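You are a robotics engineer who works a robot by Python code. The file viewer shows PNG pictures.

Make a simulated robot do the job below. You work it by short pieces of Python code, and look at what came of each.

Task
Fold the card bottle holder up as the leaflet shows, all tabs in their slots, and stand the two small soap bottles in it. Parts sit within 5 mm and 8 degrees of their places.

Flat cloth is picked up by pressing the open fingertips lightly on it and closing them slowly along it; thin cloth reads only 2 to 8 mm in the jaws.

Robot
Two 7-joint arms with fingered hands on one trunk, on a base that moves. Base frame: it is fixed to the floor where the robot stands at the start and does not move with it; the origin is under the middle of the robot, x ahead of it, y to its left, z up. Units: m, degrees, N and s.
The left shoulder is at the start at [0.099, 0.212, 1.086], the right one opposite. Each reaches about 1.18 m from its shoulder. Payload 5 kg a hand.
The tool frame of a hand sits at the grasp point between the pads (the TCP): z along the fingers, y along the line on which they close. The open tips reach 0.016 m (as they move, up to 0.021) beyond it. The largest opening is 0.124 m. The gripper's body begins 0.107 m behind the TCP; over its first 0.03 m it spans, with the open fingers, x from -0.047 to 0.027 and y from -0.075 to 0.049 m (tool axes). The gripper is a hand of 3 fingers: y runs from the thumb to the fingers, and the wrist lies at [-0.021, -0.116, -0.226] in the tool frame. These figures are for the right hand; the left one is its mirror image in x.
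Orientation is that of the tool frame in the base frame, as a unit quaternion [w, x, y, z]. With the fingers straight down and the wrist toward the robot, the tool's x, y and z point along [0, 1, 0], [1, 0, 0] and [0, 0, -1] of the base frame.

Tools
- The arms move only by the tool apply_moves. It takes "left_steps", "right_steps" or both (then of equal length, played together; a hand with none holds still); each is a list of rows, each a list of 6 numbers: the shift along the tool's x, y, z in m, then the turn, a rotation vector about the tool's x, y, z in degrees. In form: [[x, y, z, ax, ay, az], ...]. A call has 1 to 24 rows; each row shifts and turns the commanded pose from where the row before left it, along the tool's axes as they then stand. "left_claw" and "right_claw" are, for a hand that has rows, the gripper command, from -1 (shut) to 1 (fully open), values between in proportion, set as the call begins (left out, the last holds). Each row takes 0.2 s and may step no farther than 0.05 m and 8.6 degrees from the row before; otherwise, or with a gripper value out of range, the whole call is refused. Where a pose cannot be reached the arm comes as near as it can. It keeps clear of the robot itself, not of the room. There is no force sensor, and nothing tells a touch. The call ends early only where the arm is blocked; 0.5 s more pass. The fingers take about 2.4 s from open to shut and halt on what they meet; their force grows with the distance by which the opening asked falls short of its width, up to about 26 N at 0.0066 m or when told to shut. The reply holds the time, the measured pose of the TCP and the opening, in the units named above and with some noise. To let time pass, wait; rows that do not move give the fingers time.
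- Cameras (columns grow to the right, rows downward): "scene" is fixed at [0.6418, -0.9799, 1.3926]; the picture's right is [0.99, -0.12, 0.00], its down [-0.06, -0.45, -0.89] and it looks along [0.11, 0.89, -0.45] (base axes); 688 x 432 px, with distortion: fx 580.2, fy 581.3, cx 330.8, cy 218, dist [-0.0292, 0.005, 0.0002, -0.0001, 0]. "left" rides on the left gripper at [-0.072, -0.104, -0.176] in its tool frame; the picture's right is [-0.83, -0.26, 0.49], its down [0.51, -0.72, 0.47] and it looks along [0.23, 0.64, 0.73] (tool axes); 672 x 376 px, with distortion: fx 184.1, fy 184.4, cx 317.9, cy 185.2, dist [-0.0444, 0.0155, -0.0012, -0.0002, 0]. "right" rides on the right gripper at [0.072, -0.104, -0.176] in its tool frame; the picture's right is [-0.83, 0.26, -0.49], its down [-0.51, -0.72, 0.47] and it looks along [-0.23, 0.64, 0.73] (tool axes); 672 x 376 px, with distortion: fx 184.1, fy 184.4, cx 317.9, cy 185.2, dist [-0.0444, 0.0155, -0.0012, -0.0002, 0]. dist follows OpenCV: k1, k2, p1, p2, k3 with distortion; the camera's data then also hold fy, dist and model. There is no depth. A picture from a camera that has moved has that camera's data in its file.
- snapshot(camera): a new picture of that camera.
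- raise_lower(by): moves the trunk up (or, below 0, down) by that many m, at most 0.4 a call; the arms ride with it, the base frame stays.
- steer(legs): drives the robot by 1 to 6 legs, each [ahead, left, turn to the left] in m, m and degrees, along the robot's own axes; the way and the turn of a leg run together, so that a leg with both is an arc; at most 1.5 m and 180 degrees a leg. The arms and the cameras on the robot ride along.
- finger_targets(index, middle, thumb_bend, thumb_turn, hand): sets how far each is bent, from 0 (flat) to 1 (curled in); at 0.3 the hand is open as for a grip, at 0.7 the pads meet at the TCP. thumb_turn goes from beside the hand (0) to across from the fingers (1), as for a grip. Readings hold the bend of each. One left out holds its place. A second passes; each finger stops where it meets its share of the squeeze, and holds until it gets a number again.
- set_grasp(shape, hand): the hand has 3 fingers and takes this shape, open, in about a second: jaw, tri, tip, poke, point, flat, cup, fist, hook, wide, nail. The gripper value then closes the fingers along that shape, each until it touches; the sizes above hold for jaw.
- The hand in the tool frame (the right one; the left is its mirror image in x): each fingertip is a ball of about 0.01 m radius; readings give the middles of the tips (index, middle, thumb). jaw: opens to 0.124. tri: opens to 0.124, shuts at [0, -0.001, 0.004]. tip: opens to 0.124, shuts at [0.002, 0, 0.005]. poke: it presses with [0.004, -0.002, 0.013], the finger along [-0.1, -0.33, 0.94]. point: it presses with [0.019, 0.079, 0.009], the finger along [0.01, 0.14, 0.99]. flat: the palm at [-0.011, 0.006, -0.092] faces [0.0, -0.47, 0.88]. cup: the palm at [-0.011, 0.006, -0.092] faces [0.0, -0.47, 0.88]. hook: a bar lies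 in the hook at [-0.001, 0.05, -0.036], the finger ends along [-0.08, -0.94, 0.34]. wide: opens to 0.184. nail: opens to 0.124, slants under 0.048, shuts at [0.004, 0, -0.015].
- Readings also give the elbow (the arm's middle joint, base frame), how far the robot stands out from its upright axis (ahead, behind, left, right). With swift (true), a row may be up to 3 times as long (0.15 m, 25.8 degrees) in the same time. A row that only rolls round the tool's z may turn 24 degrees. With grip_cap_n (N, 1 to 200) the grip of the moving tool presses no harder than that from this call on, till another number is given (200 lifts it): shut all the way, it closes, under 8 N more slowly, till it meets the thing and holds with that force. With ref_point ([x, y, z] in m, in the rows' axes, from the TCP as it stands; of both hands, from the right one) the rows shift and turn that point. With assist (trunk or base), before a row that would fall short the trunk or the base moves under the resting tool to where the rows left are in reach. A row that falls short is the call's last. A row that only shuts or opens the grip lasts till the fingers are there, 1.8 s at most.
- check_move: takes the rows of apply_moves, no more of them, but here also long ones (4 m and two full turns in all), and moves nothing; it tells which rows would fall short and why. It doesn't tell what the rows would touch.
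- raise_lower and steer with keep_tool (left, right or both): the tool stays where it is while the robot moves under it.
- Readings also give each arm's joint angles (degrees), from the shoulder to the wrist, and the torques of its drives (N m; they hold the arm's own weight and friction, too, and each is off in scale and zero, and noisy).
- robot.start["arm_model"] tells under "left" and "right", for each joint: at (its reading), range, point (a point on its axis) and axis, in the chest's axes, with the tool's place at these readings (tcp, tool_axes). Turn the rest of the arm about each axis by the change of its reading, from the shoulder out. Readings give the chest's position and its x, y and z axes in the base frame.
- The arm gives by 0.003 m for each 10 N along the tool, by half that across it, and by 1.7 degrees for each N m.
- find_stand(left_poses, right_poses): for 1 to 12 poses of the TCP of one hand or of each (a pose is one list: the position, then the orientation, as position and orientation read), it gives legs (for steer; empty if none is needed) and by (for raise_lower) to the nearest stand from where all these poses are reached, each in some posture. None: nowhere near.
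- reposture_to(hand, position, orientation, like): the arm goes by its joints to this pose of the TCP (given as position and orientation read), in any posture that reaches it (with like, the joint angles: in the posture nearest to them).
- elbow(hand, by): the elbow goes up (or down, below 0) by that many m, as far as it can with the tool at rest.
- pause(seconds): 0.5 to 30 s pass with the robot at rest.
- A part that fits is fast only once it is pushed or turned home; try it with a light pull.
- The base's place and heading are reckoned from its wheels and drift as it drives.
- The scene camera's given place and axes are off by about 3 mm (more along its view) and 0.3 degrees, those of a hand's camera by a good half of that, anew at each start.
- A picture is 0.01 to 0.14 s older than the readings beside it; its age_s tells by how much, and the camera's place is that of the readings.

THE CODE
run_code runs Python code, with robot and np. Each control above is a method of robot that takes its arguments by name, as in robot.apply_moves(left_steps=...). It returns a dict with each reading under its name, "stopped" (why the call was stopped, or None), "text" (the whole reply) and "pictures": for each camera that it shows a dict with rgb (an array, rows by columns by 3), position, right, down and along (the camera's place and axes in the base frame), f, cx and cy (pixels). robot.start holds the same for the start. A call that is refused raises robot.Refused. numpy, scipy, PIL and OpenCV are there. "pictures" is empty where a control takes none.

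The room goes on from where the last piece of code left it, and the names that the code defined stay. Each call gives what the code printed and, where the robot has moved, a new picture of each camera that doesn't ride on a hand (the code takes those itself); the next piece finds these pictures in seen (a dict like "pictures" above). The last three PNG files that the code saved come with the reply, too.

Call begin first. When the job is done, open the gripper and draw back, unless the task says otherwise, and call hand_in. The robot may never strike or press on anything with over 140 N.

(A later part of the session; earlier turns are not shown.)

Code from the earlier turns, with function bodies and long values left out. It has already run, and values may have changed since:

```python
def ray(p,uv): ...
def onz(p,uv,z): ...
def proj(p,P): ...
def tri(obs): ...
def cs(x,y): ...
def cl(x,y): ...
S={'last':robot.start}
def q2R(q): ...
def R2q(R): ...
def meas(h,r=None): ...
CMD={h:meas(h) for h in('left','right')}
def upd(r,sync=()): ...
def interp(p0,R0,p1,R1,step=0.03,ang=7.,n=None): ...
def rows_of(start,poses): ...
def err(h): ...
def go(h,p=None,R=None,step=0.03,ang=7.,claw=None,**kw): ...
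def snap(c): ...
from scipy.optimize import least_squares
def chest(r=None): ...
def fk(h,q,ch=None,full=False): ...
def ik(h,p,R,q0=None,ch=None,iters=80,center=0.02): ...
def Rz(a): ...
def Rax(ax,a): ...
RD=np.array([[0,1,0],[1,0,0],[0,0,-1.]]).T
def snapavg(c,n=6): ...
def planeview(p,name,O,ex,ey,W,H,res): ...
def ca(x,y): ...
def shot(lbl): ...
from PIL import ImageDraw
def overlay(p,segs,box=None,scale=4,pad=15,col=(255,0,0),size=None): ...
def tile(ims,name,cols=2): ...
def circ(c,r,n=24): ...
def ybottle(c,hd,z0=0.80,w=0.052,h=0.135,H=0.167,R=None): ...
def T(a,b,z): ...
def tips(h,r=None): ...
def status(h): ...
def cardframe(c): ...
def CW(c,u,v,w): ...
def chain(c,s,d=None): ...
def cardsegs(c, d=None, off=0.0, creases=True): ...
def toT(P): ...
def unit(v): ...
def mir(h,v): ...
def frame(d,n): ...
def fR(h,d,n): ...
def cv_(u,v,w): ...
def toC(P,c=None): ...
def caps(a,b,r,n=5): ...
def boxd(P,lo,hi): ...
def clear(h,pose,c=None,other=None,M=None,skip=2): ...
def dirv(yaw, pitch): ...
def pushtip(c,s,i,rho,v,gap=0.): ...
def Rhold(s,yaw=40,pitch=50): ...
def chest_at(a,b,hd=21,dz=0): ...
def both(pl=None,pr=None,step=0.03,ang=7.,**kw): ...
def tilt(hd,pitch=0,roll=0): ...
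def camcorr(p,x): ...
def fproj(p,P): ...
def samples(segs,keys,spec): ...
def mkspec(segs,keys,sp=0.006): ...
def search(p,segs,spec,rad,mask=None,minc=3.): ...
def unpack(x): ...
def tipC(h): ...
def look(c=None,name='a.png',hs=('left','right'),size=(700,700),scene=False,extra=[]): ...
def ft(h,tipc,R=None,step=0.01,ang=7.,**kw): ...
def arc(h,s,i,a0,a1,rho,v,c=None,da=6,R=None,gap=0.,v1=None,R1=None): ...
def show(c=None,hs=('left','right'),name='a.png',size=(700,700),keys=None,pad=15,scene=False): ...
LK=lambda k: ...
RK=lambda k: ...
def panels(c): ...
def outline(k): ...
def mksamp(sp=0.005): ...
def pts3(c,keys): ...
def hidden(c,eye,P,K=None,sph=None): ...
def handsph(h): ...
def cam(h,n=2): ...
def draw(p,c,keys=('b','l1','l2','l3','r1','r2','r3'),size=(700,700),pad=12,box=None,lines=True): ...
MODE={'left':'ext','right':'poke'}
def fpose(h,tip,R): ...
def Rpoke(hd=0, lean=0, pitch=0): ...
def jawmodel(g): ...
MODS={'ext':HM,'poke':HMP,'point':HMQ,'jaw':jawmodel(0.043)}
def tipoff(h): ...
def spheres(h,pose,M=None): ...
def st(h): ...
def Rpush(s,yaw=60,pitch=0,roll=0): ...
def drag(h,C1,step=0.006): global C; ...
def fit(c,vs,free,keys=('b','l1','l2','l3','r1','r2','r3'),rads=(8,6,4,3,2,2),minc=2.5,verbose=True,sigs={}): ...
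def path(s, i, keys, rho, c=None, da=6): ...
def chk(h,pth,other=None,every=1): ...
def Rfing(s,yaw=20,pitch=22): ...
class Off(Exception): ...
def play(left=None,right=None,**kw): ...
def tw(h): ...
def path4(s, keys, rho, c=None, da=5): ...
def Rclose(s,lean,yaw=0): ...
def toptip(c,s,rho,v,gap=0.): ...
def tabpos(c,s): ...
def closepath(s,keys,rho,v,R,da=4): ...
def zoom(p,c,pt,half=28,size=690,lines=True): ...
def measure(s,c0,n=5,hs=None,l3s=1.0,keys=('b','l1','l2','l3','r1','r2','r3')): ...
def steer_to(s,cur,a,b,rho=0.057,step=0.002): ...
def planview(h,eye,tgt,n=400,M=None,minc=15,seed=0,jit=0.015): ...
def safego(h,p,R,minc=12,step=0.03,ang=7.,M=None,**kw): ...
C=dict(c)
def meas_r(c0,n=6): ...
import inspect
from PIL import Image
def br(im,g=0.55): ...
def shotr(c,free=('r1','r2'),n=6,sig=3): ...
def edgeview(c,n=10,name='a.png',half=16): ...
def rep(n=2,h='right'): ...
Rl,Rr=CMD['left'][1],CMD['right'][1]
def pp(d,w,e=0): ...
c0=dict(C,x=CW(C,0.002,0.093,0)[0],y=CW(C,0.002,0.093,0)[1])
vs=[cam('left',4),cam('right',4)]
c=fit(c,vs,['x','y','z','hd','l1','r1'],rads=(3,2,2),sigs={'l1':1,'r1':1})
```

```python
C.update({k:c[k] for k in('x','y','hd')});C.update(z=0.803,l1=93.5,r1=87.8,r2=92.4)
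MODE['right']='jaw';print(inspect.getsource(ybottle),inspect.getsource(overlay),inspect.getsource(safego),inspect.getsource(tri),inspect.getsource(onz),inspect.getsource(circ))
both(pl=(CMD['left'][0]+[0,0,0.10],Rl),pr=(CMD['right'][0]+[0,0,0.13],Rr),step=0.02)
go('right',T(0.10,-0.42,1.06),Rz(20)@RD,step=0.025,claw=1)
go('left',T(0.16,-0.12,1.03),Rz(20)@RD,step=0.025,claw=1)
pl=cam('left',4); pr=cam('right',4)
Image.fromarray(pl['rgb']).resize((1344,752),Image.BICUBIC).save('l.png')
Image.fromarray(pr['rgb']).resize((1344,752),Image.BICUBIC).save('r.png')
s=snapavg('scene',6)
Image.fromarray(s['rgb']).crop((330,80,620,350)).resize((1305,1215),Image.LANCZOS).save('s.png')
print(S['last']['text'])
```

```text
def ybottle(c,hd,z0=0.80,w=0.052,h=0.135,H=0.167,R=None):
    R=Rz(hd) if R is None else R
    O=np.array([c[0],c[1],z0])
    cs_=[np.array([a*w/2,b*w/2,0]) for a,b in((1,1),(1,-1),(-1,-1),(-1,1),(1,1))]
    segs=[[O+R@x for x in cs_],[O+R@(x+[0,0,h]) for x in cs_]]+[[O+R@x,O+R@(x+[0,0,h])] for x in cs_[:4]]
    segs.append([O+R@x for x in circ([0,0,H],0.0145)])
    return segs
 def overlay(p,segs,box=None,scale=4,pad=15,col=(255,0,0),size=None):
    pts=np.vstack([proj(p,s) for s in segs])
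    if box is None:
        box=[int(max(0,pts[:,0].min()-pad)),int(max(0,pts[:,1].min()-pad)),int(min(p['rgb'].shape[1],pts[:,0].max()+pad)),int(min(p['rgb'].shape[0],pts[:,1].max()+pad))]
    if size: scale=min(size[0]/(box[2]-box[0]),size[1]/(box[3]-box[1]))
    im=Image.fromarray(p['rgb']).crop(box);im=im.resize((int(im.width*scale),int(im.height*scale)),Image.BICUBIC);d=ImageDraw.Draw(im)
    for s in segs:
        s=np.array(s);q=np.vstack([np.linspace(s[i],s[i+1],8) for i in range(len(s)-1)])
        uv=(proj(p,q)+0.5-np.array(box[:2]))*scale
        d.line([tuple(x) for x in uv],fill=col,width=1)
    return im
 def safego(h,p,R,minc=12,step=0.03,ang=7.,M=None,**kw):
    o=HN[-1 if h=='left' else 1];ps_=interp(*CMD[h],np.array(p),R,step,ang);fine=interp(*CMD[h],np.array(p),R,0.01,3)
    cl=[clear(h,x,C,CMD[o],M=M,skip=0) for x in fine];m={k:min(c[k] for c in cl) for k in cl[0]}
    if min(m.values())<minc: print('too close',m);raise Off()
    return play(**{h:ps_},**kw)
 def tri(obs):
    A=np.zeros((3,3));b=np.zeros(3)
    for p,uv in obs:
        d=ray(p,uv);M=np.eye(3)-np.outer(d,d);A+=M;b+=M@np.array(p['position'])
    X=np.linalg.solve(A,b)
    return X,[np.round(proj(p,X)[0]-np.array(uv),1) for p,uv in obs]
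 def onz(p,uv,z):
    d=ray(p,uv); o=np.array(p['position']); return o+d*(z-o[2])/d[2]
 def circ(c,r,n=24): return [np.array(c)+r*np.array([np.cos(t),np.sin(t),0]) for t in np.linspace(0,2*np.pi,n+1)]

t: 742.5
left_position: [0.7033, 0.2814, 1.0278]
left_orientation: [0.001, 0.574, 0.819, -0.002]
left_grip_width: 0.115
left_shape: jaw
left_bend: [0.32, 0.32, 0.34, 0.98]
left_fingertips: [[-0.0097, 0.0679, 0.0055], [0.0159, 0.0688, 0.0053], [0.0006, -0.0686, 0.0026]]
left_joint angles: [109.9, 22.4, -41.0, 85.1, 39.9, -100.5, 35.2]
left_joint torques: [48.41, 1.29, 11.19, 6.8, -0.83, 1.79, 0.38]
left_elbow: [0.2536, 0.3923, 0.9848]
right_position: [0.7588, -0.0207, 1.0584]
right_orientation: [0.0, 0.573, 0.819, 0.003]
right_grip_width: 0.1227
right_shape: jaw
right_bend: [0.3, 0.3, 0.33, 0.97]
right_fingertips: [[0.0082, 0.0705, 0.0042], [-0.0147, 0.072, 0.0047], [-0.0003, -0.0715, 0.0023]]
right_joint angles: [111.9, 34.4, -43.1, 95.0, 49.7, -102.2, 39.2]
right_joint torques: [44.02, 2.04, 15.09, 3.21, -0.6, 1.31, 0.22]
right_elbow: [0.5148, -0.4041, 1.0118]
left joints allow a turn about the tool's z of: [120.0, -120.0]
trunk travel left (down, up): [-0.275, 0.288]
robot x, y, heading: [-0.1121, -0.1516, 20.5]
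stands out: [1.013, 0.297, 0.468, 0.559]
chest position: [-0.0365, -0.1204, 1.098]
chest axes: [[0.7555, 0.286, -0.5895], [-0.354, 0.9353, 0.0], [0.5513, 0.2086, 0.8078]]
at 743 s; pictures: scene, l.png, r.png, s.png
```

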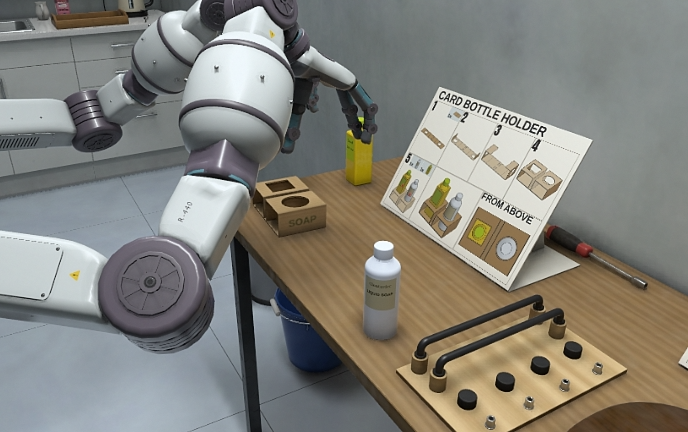

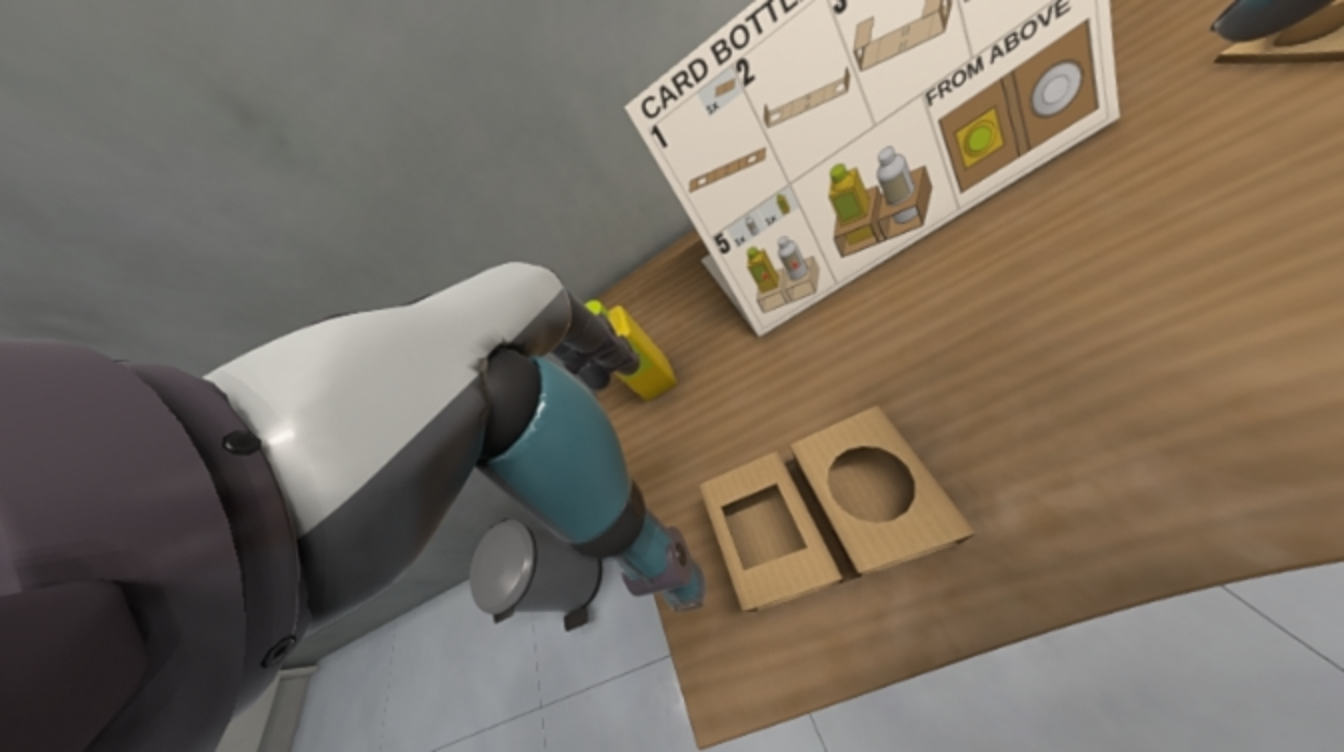

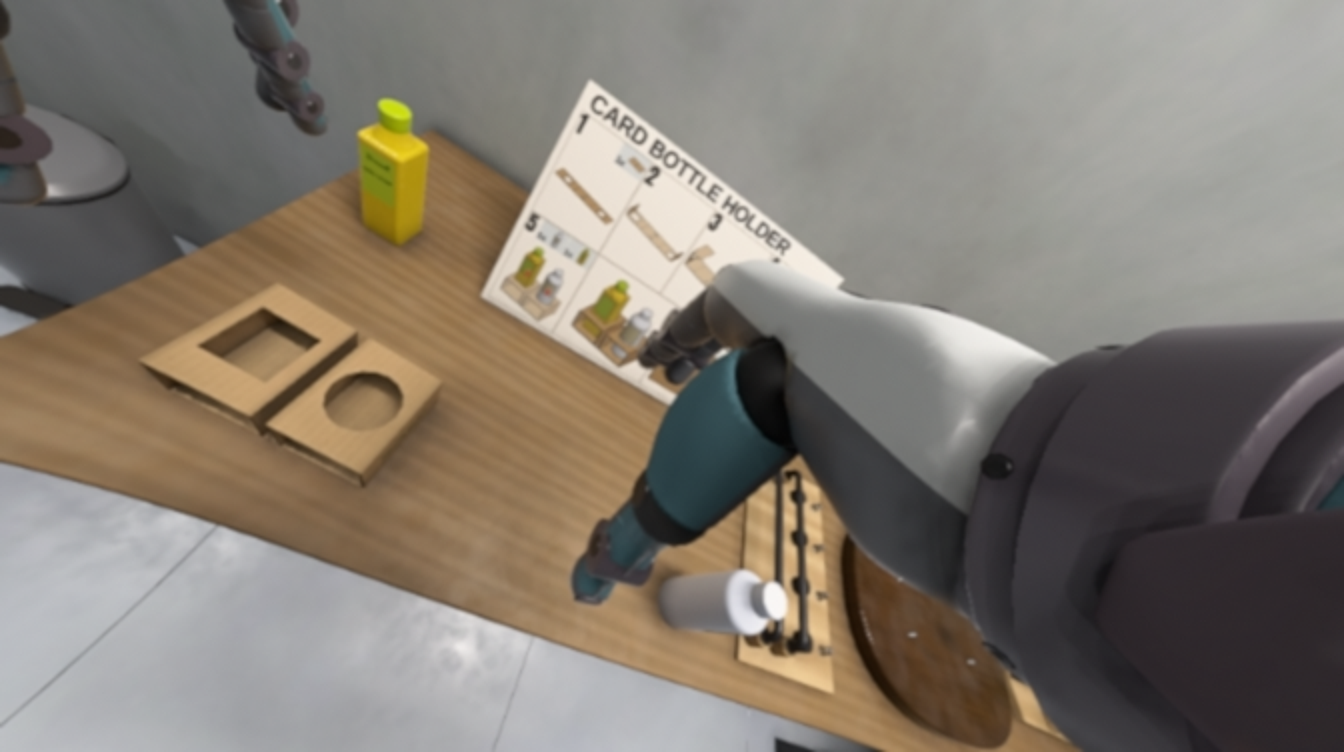

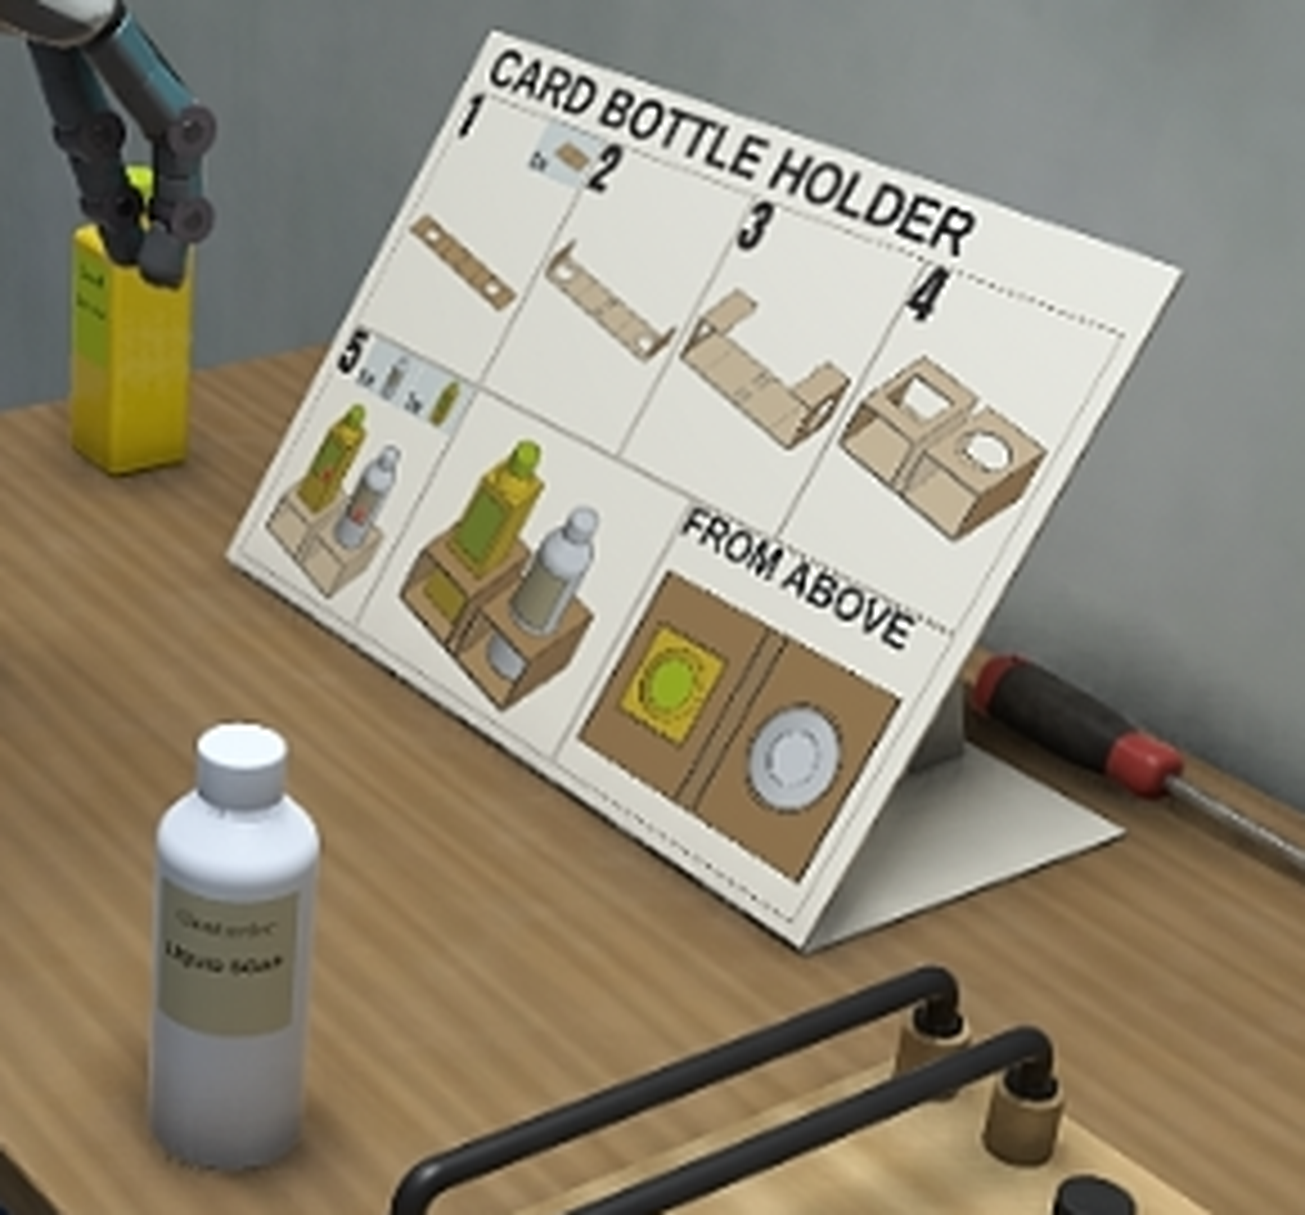

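```python
def wbottle(p,c,z0=0.80,r=0.027,h=0.150,H=0.19,rc=0.0145,R=np.eye(3)):
    O=np.array([c[0],c[1],z0]);ax=R[:,2];d=O-np.array(p['position']);s=unit(np.cross(ax,d))
    segs=[[O+R@x for x in circ([0,0,z],r)] for z in(0,h)]+[[O+R@x for x in circ([0,0,H],rc)]]
    segs+=[[O+k*r*s,O+k*r*s+h*ax] for k in(-1,1)]
    return segs
Y=T(0.375,-0.09,0.8);Wb=T(0.087,-0.638,0.8)
tile([overlay(pr,ybottle(Y,21,w=0.05),size=(690,690)),overlay(s,ybottle(Y,21,w=0.05),size=(690,690)),overlay(pr,wbottle(pr,Wb),size=(690,690)),overlay(s,wbottle(s,Wb),size=(690,690))],'a.png')
for z in (1.0,0.892):
    print(robot.check_move(left_steps=rows_of(CMD['left'],[(T(0.375,-0.09,z),Rz(21)@RD)]))['text'][:500])
```

```text
left hand would fall short: row 1 (row 1: the arm is stretched; short by 0.006 m and 0.0 degrees; the last pose is in reach with the trunk moved by -0.1 m; with assist the robot looks for a place from which the rows are in reach)
left fingertips at the last pose, as now bent (base frame): [[0.962, 0.402, 0.996], [0.954, 0.425, 0.995], [0.825, 0.359, 0.998]]
every row is in reach
left fingertips at the last pose, as now bent (base frame): [[0.963, 0.401, 0.888], [0.955, 0.425, 0.887], [0.826, 0.359, 0.89]]
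at 743 s; pictures: scene, a.png
```

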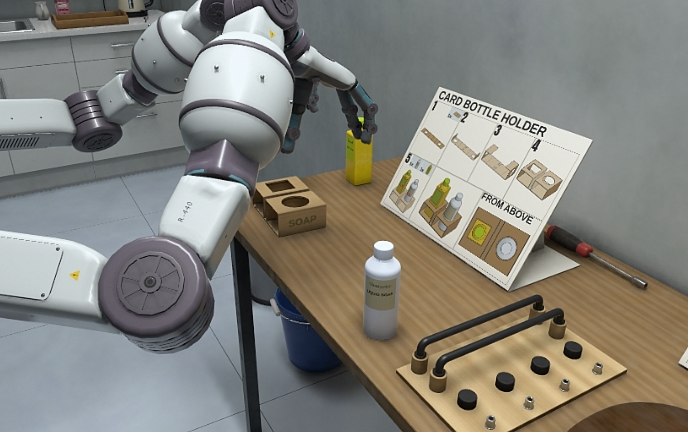

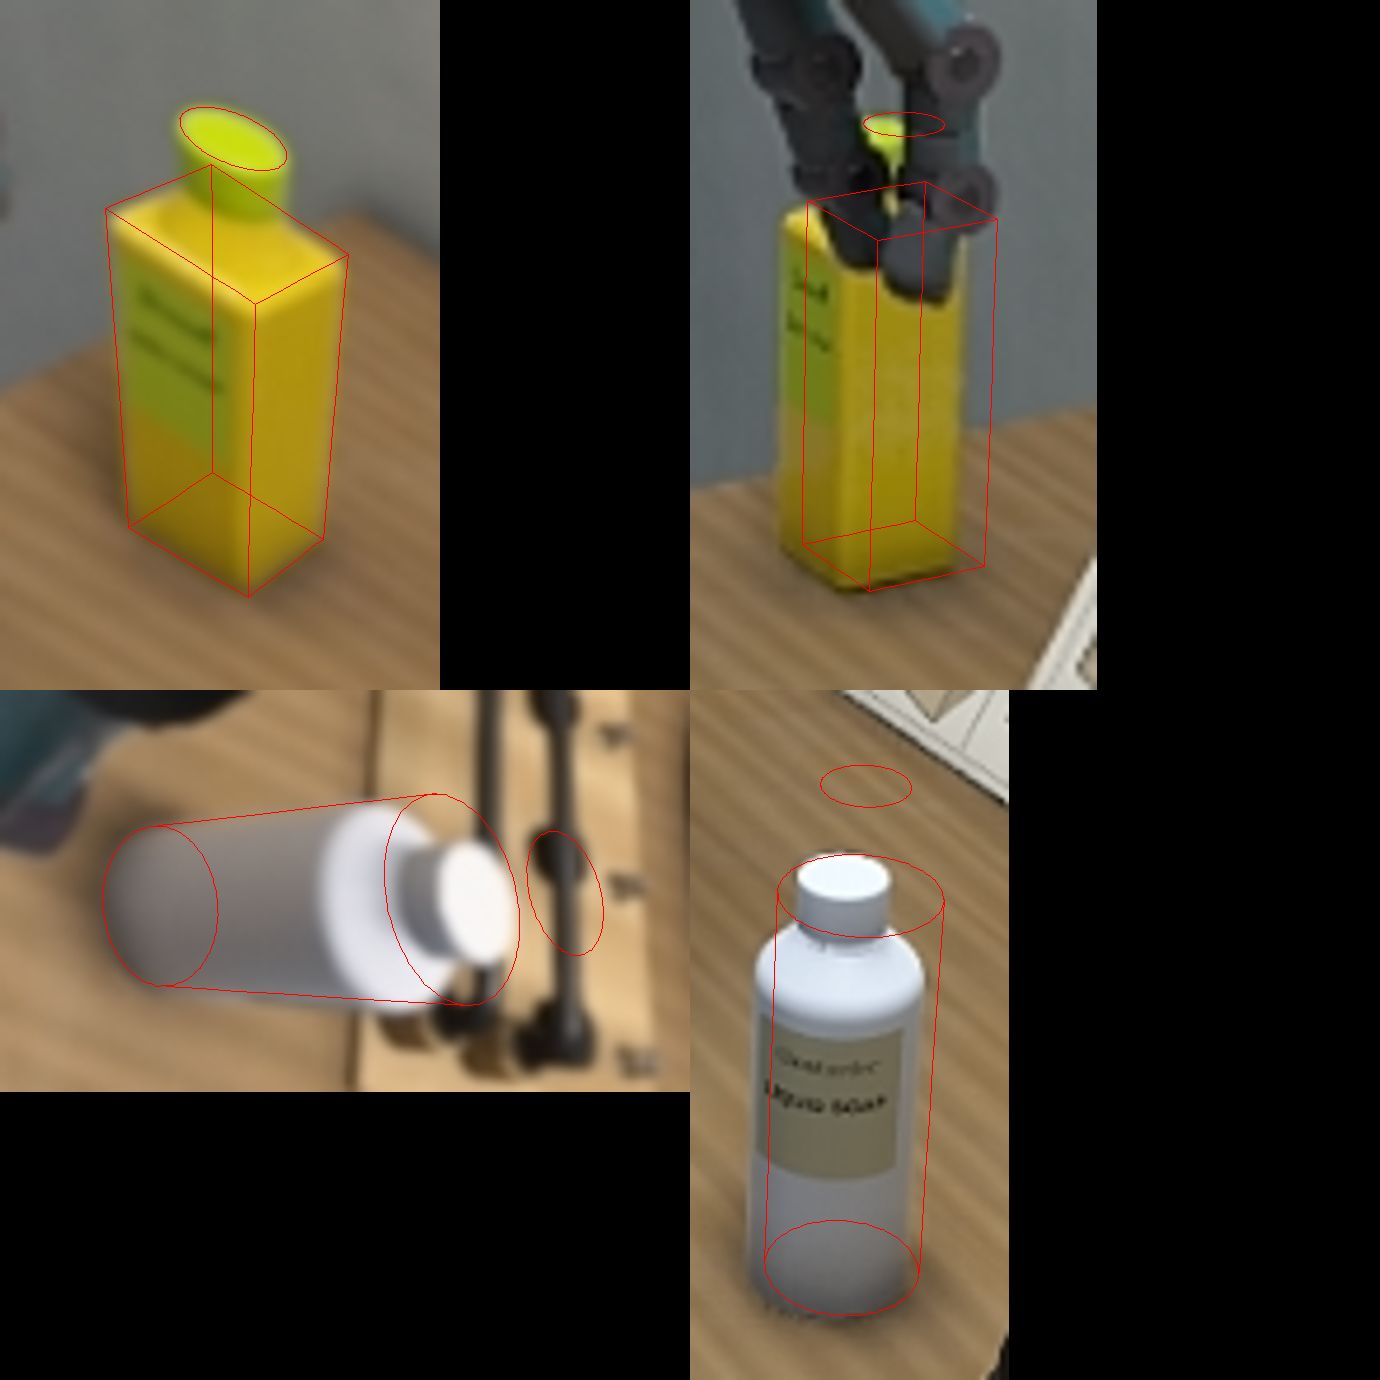

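```python
r=upd(robot.steer(legs=[[0.12,0,0]],keep_tool='both'),sync=('left','right'))
print(r['text'])
go('right',T(0.12,-0.33,1.03),Rz(20)@RD,step=0.02)
go('left',T(0.20,-0.07,1.03),Rz(21)@RD,step=0.02)
vs=[cam('left',4),cam('right',4)]
c=fit(C,vs,['x','y','hd']);c=fit(c,vs,['x','y','z','hd'],rads=(3,2,2))
tile([draw(vs[0],c),draw(vs[1],c),overlay(vs[0],ybottle(Y,21,w=0.05),size=(690,690)),overlay(vs[1],ybottle(Y,21,w=0.05),size=(690,690))],'a.png')
```

```text
t: 745.8
left_position: [0.7012, 0.2803, 1.0284]
left_orientation: [0.002, 0.574, 0.819, 0.001]
left_grip_width: 0.1217
left_shape: jaw
left_bend: [0.3, 0.3, 0.3, 0.97]
left_fingertips: [[-0.0088, 0.0708, 0.0037], [0.0163, 0.0711, 0.0056], [0.0002, -0.0729, 0.0017]]
left_joint angles: [104.6, 27.9, -38.5, 106.1, 43.5, -110.8, 44.6]
left_joint torques: [43.92, 1.49, 12.06, 5.9, -1.02, 1.41, 0.3]
left_elbow: [0.3268, 0.4613, 0.9554]
right_position: [0.7565, -0.0226, 1.0597]
right_orientation: [0.001, 0.573, 0.819, -0.001]
right_grip_width: 0.1227
right_shape: jaw
right_bend: [0.3, 0.3, 0.33, 0.97]
right_fingertips: [[0.0082, 0.0705, 0.0042], [-0.0147, 0.072, 0.0047], [-0.0003, -0.0715, 0.0023]]
right_joint angles: [107.7, 40.5, -39.1, 114.0, 55.4, -110.9, 48.9]
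right_joint torques: [38.96, 4.29, 14.9, 0.77, -0.93, 1.04, 0.23]
right_elbow: [0.6105, -0.417, 0.9959]
trunk travel left (down, up): [-0.277, 0.287]
robot x, y, heading: [-0.0022, -0.1085, 20.9]
stands out: [0.893, 0.297, 0.508, 0.6]
chest position: [0.0734, -0.0771, 1.1011]
chest axes: [[0.7564, 0.2859, -0.5883], [-0.3535, 0.9354, 0.0001], [0.5503, 0.2079, 0.8086]]
fit {'x': 0.6986, 'y': 0.2113, 'hd': '17.1±0.1'} n 427 med px 0.29 inl 0.74
fit {'x': 0.6986, 'y': 0.2112, 'z': 0.8035, 'hd': '17.2±0.1'} n 427 med px 0.28 inl 0.73
at 749 s; pictures: scene, a.png
```

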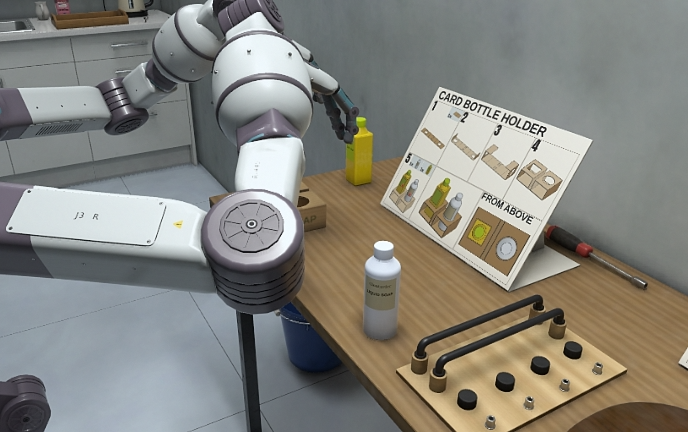

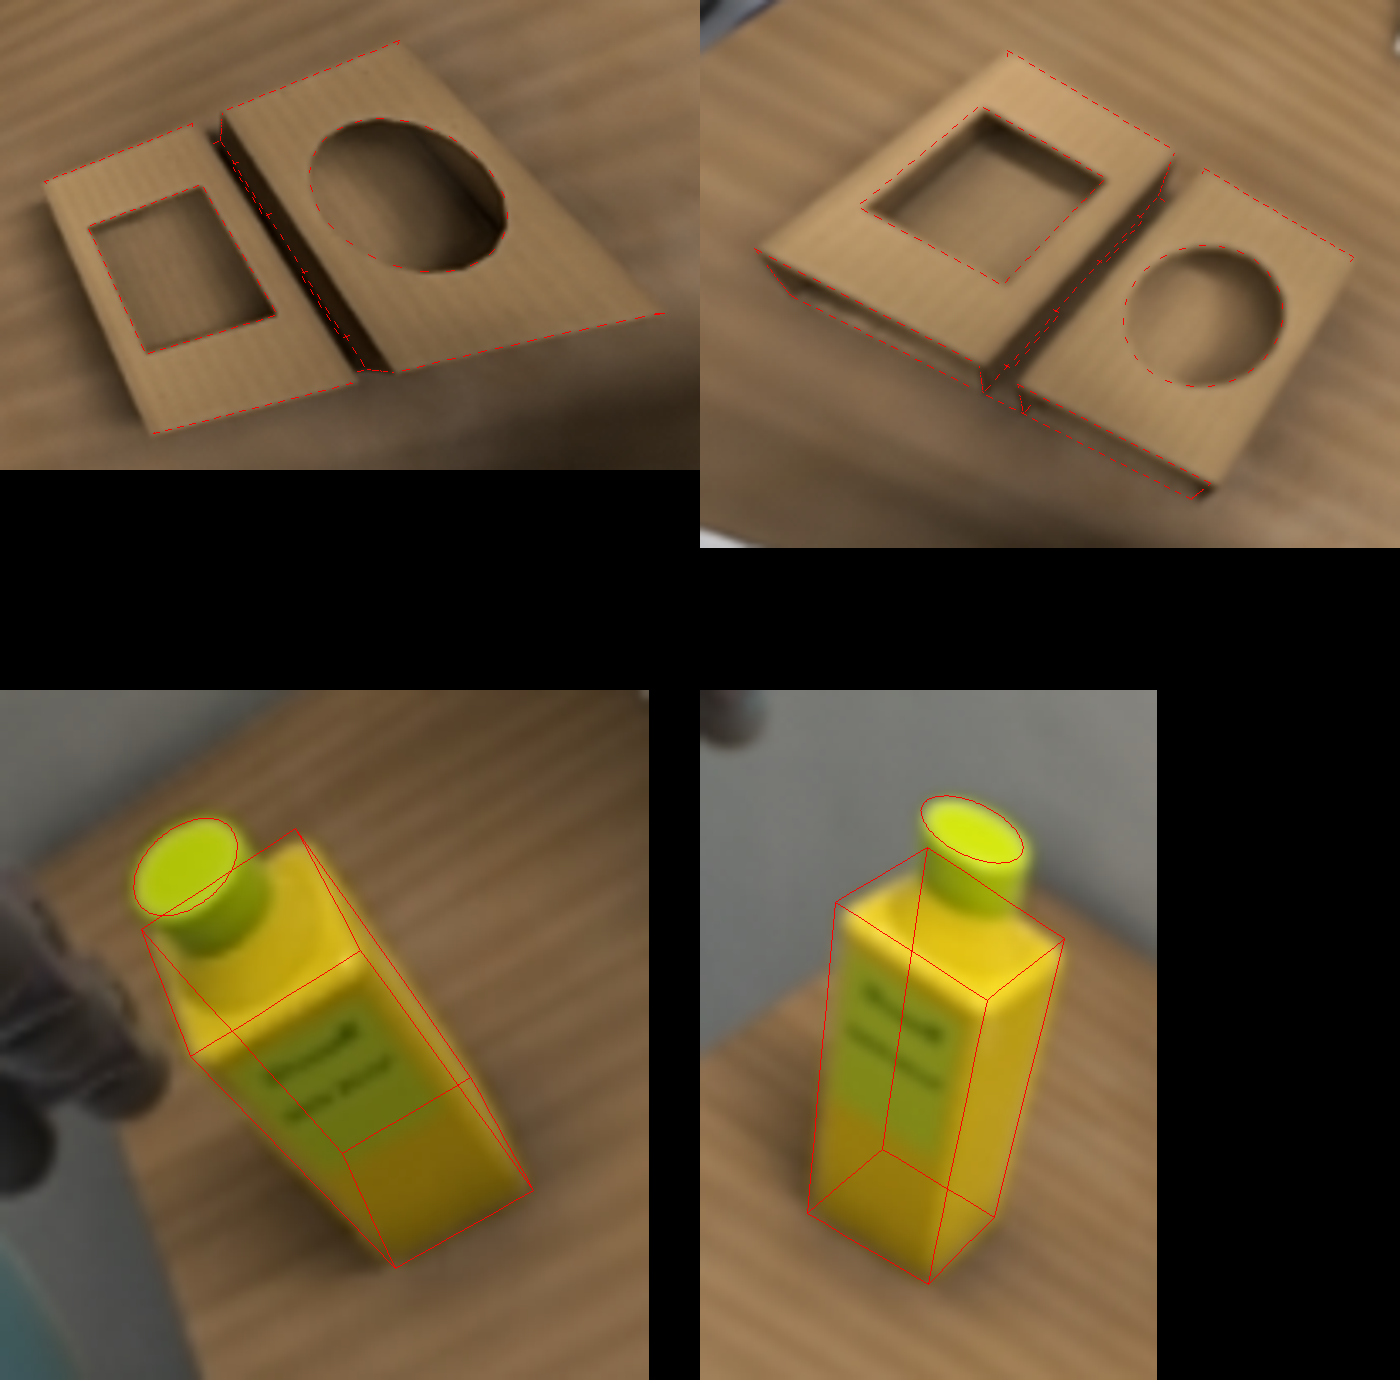

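```python
import cv2
from scipy.spatial import ConvexHull
from scipy.spatial.transform import Rotation as Rot
def ring(r,z,n=32): t=np.linspace(0,2*np.pi,n,endpoint=False);return np.stack([r*np.cos(t),r*np.sin(t),np.full(n,z)],1)
def rsq(w,rc,z):
    o=[]
    for k,(a,b) in enumerate(((1,1),(-1,1),(-1,-1),(1,-1))):
        for t in np.linspace(0,np.pi/2,4): o.append([a*(w/2-rc)+rc*np.cos(t+k*np.pi/2),b*(w/2-rc)+rc*np.sin(t+k*np.pi/2),z])
    return np.array(o)
def bparts(kind,q):
    if kind=='y':
        w,h,H=q['w'],q['h'],q['H'];return [np.vstack([rsq(w-0.004,0.002,0),rsq(w,0.004,0.003),rsq(w,0.004,h-0.003),rsq(w-0.005,0.002,h)]),np.vstack([ring(0.015,h),ring(0.015,H)])]
    r,h,H=q['w']/2,q['h'],q['H'];return [np.vstack([ring(r-0.002,0),ring(r,0.003),ring(r,h),ring(r-0.003,h+0.006),ring(0.013,h+0.016)]),np.vstack([ring(0.015,h+0.016),ring(0.015,H)])]
def bR(q): return Rot.from_rotvec(np.radians([q.get('tx',0),q.get('ty',0),0])).as_matrix()@Rz(q['hd'])
def bhulls(p,kind,q):
    R=bR(q);O=np.array([q['x'],q['y'],q['z']]);return [ConvexHull(fproj(p,P@R.T+O)) for P in bparts(kind,q)]
def bsd(hs,px): return np.min([(px@h.equations[:,:2].T+h.equations[:,2]).max(1) for h in hs],0)
def bsoft(p,kind):
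    im=p['rgb'].astype(float)+1
    if kind=='y': return np.clip((0.60-im[...,2]/im[...,1])/(0.60-0.17),0,1)
    return np.clip((im[...,2]/im[...,0]-0.56)/(0.90-0.56),0,1)
def occ(p,q,px,dil=0.005):
    P,r=p['sph'];eye=np.array(p['position']);al=np.array(p['along']);d=np.linalg.norm(P-eye,axis=1);m=np.zeros(len(px),bool)
    O=np.array([q['x'],q['y'],q['z']+0.07]);dirs=np.array([ray(p,u) for u in px]);dirs/=np.linalg.norm(dirs,axis=1)[:,None]
    for Pi,ri,di in zip(P,r,d):
        if di<ri+dil+0.005: continue
        t=dirs@(Pi-eye);m|=(t>0)&(di*di-t*t<(ri+dil)**2)
    return m
def bfit(kind,q,vs,free,sig=None,bands=(5,3,2.5),verbose=True):
    q=dict(q);sg=np.array([dict(dict(x=.01,y=.01,z=.01,hd=5,tx=3,ty=3,w=.002,h=.01,H=.01),**(sig or {}))[k] for k in free]);x0=np.array([q.get(k,0.) for k in free]);x=x0.copy()
    for band in bands:
        q.update(zip(free,x));dat=[]
        for p in vs:
            hs=bhulls(p,kind,q);pts=np.vstack([h.points for h in hs]);H_,W_=p['rgb'].shape[:2]
            u0,v0=np.maximum(pts.min(0)-8,0).astype(int);u1,v1=np.minimum(pts.max(0)+8,[W_-1,H_-1]).astype(int)
            px=np.stack(np.meshgrid(np.arange(u0,u1+1),np.arange(v0,v1+1)),-1).reshape(-1,2).astype(float)
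            px=px[np.abs(bsd(hs,px))<band];px=px[~occ(p,q,px)]
            if 'ign' in p: px=px[~p['ign'][px[:,1].astype(int),px[:,0].astype(int)]]
            dat.append((p,px,bsoft(p,kind)[px[:,1].astype(int),px[:,0].astype(int)]))
        def f(z):
            qq=dict(q);qq.update(zip(free,x0+z*sg))
            return np.r_[np.concatenate([1/(1+np.exp(bsd(bhulls(p,kind,qq),px)/(0.18*band)))-m for p,px,m in dat]),z*0.3]
        so=least_squares(f,(x-x0)/sg,loss='soft_l1',f_scale=0.2,diff_step=None,max_nfev=15);x=x0+so.x*sg
    q.update(zip(free,[float(v) for v in x]))
    if verbose: print('bfit',{k:round(q[k],4 if k in('x','y','z','w','h','H') else 1) for k in free},[len(d[1]) for d in dat],'rms %.2f'%np.sqrt(np.mean(so.fun**2)))
    return q
def bdraw(p,kind,q,c=None,size=690,pad=25):
    hs=bhulls(p,kind,q);pts=np.vstack([h.points for h in hs]);H_,W_=p['rgb'].shape[:2]
    box=[int(max(0,pts[:,0].min()-pad)),int(max(0,pts[:,1].min()-pad)),int(min(W_,pts[:,0].max()+pad)),int(min(H_,pts[:,1].max()+pad))]
    im=draw(p,c or C,box=box,size=(size,size),lines=c is not None);sc=im.width/(box[2]-box[0]);d=ImageDraw.Draw(im)
    for h in hs:
        v=h.points[np.r_[h.vertices,h.vertices[0]]];d.line([tuple(x) for x in (v+.5-box[:2])*sc],fill=(0,0,255))
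    return im
import time;t0=time.time()
C.update({k:c[k] for k in('x','y','hd')})
QY=bfit('y',dict(x=Y[0],y=Y[1],z=0.8005,hd=21,w=0.05,h=0.135,H=0.167),vs,['x','y','hd','w','h','H']);print(time.time()-t0,toT(np.array([QY['x'],QY['y'],0.8])))
tile([bdraw(p,'y',QY) for p in vs],'a.png')
```

```text
bfit {'x': 0.8961, 'y': 0.3855, 'hd': 20.3, 'w': 0.0504, 'h': 0.1296, 'H': 0.1642} [702, 898] rms 0.18
0.7816579341888428 [ 0.3753 -0.0906  0.8   ]
at 749 s; pictures: a.png
```

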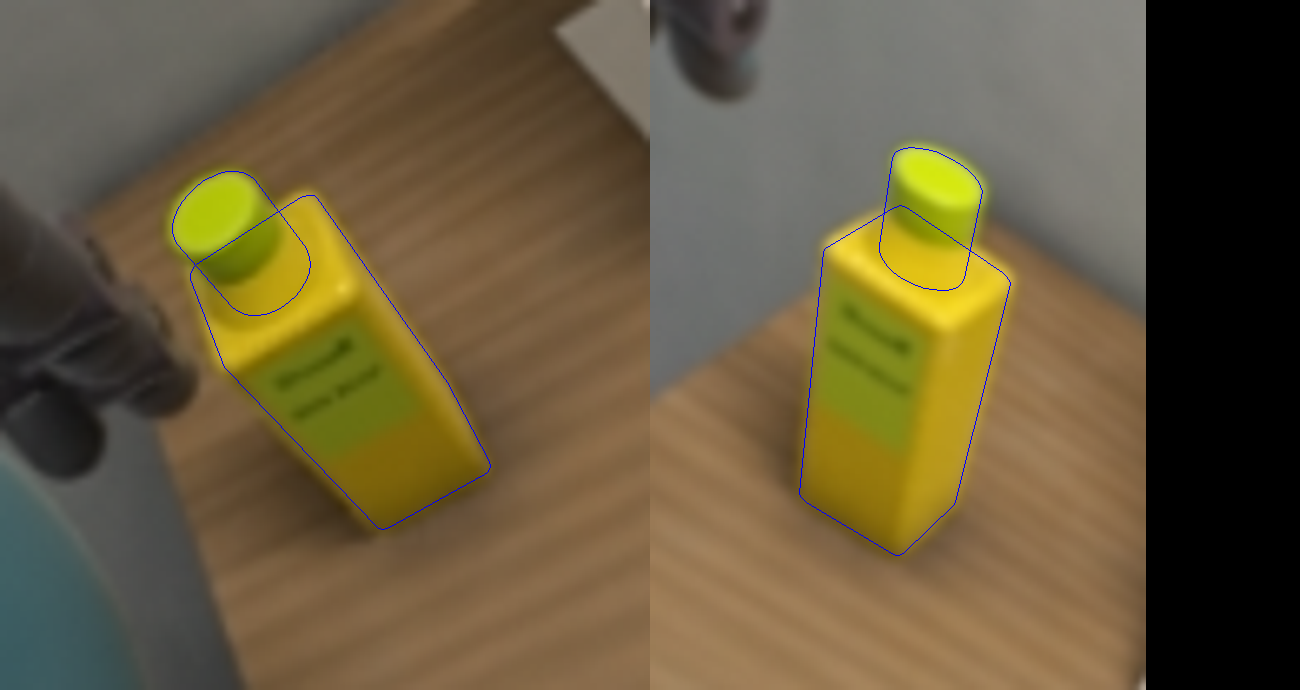

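```python
MODS['jaw']=jawmodel(0.072)
pv_=(T(0.12,-0.42,0.93),Rz(20)@RD)
hole=CW(C,0.0463,0,0)
print(clear('right',pv_,other=(hole+[0,0,0.18],Rz(17.2)@RD)),clear('right',pv_,other=(hole+[0,0,0.09],Rz(17.2)@RD)))
go('right',T(0.12,-0.42,1.03),step=0.025);go('right',*pv_,step=0.025)
Ry=Rz(QY['hd'])@RD
gy=np.array([QY['x'],QY['y'],0.892])-Ry@np.array([0.002,0,0])
go('left',gy+[0,0,0.125],Ry,step=0.025)
go('left',gy+[0,0,0.04],Ry,step=0.015)
vs=[cam('left',3),cam('right',3)]
q=bfit('y',QY,vs,['x','y','hd'])
tile([bdraw(p,'y',q,pad=40) for p in vs],'a.png');print(err('left'),(tips('left')-[q['x'],q['y'],0.8])@Rz(q['hd']))
```

```text
{'table': 113.5, 'tiptable': 114.5, 'white': 158.8, 'card': 142.5, 'hand': 94.0} {'table': 113.5, 'tiptable': 114.5, 'white': 158.8, 'card': 142.5, 'hand': 89.3}
bfit {'x': 0.8949, 'y': 0.3843, 'hd': 22.5} [687, 813] rms 0.21
(array([-0.3, -0.2, -0.5]), 0.2) [[ 0.0715 -0.0128  0.1276]
 [ 0.0727  0.0122  0.1257]
 [-0.0718  0.0014  0.13  ]]
at 755 s; pictures: scene, a.png
```

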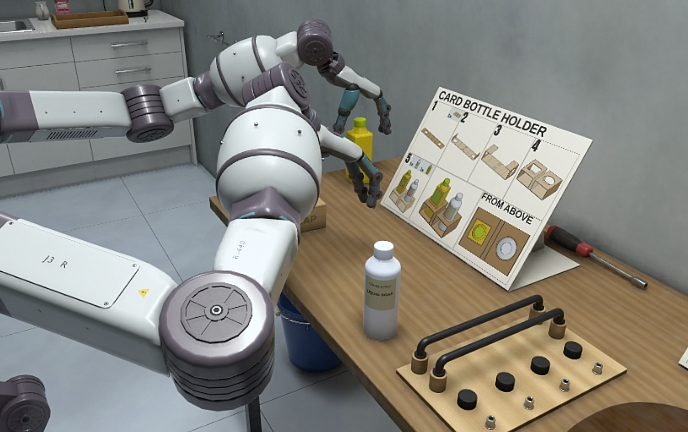

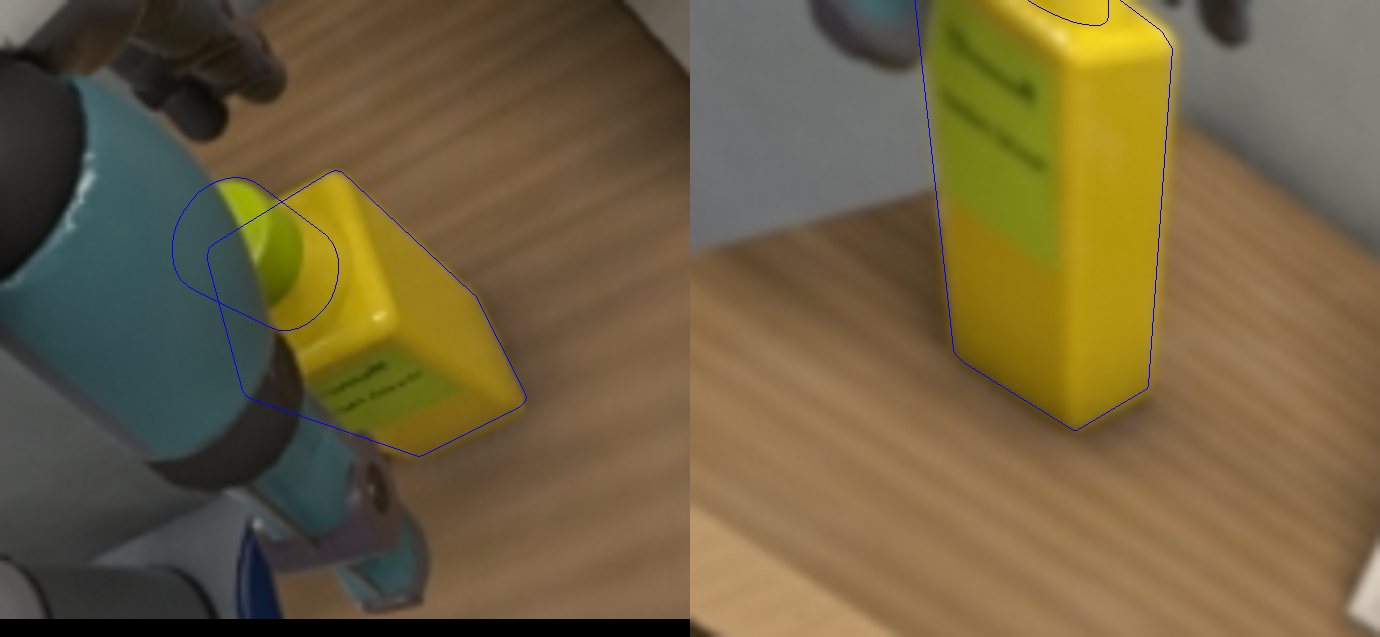

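```python
p=vs[1]
print(fproj(p,np.array([CW(C,0.046,0,w) for w in(0,0.055,0.09,0.16,0.22)])).round())
pv2=(T(0.15,-0.40,0.95),Rz(45)@RD)
print(clear('right',pv2,other=(hole+[0,0,0.18],Rz(17.2)@RD)),clear('right',pv2,other=(hole+[0,0,0.09],Rz(17.2)@RD)))
go('right',*pv2,step=0.02)
go('left',gy,Ry,step=0.01)
vs=[cam('left',3),cam('right',3)]
print(fproj(vs[1],np.array([CW(C,0.046,0,w) for w in(0,0.055,0.09,0.16,0.22)])).round())
go('left',claw=-0.1);go('left',claw=-1,grip_cap_n=200);upd(robot.pause(seconds=0.5))
print(S['last']['left_grip_width'],S['last']['left_fingertips'],err('left'))
vs=[cam('left',3),cam('right',3)]
q=bfit('y',dict(QY,hd=21),vs,['x','y','hd','tx','ty']);c=fit(C,vs,['x','y','hd'],rads=(3,2,2))
tile([bdraw(p,'y',q,pad=40) for p in vs]+[Image.fromarray(vs[1]['rgb'])],'a.png')
```

```text
[[ 105.  150.]
 [  86.  120.]
 [  68.   94.]
 [  -7.   -3.]
 [-359. -372.]]
{'table': 133.5, 'tiptable': 134.5, 'white': 163.3, 'card': 119.7, 'hand': 118.0} {'table': 133.5, 'tiptable': 134.5, 'white': 163.3, 'card': 119.7, 'hand': 123.9}
[[178. 141.]
 [175. 119.]
 [173. 100.]
 [168.  51.]
 [158. -19.]]
0.0436 [[-0.0075, 0.0288, 0.0051], [0.016, 0.0308, 0.0047], [-0.0002, -0.0366, 0.0043]] (array([ 2.3,  0.2, -0.9]), 0.2)
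bfit {'x': 0.8953, 'y': 0.3858, 'hd': 19.9, 'tx': 2.2, 'ty': -2.0} [423, 386] rms 0.12
fit {'x': 0.6985, 'y': 0.21, 'hd': '17.2±0.2'} n 231 med px 0.22 inl 0.80
at 762 s; pictures: scene, a.png
```

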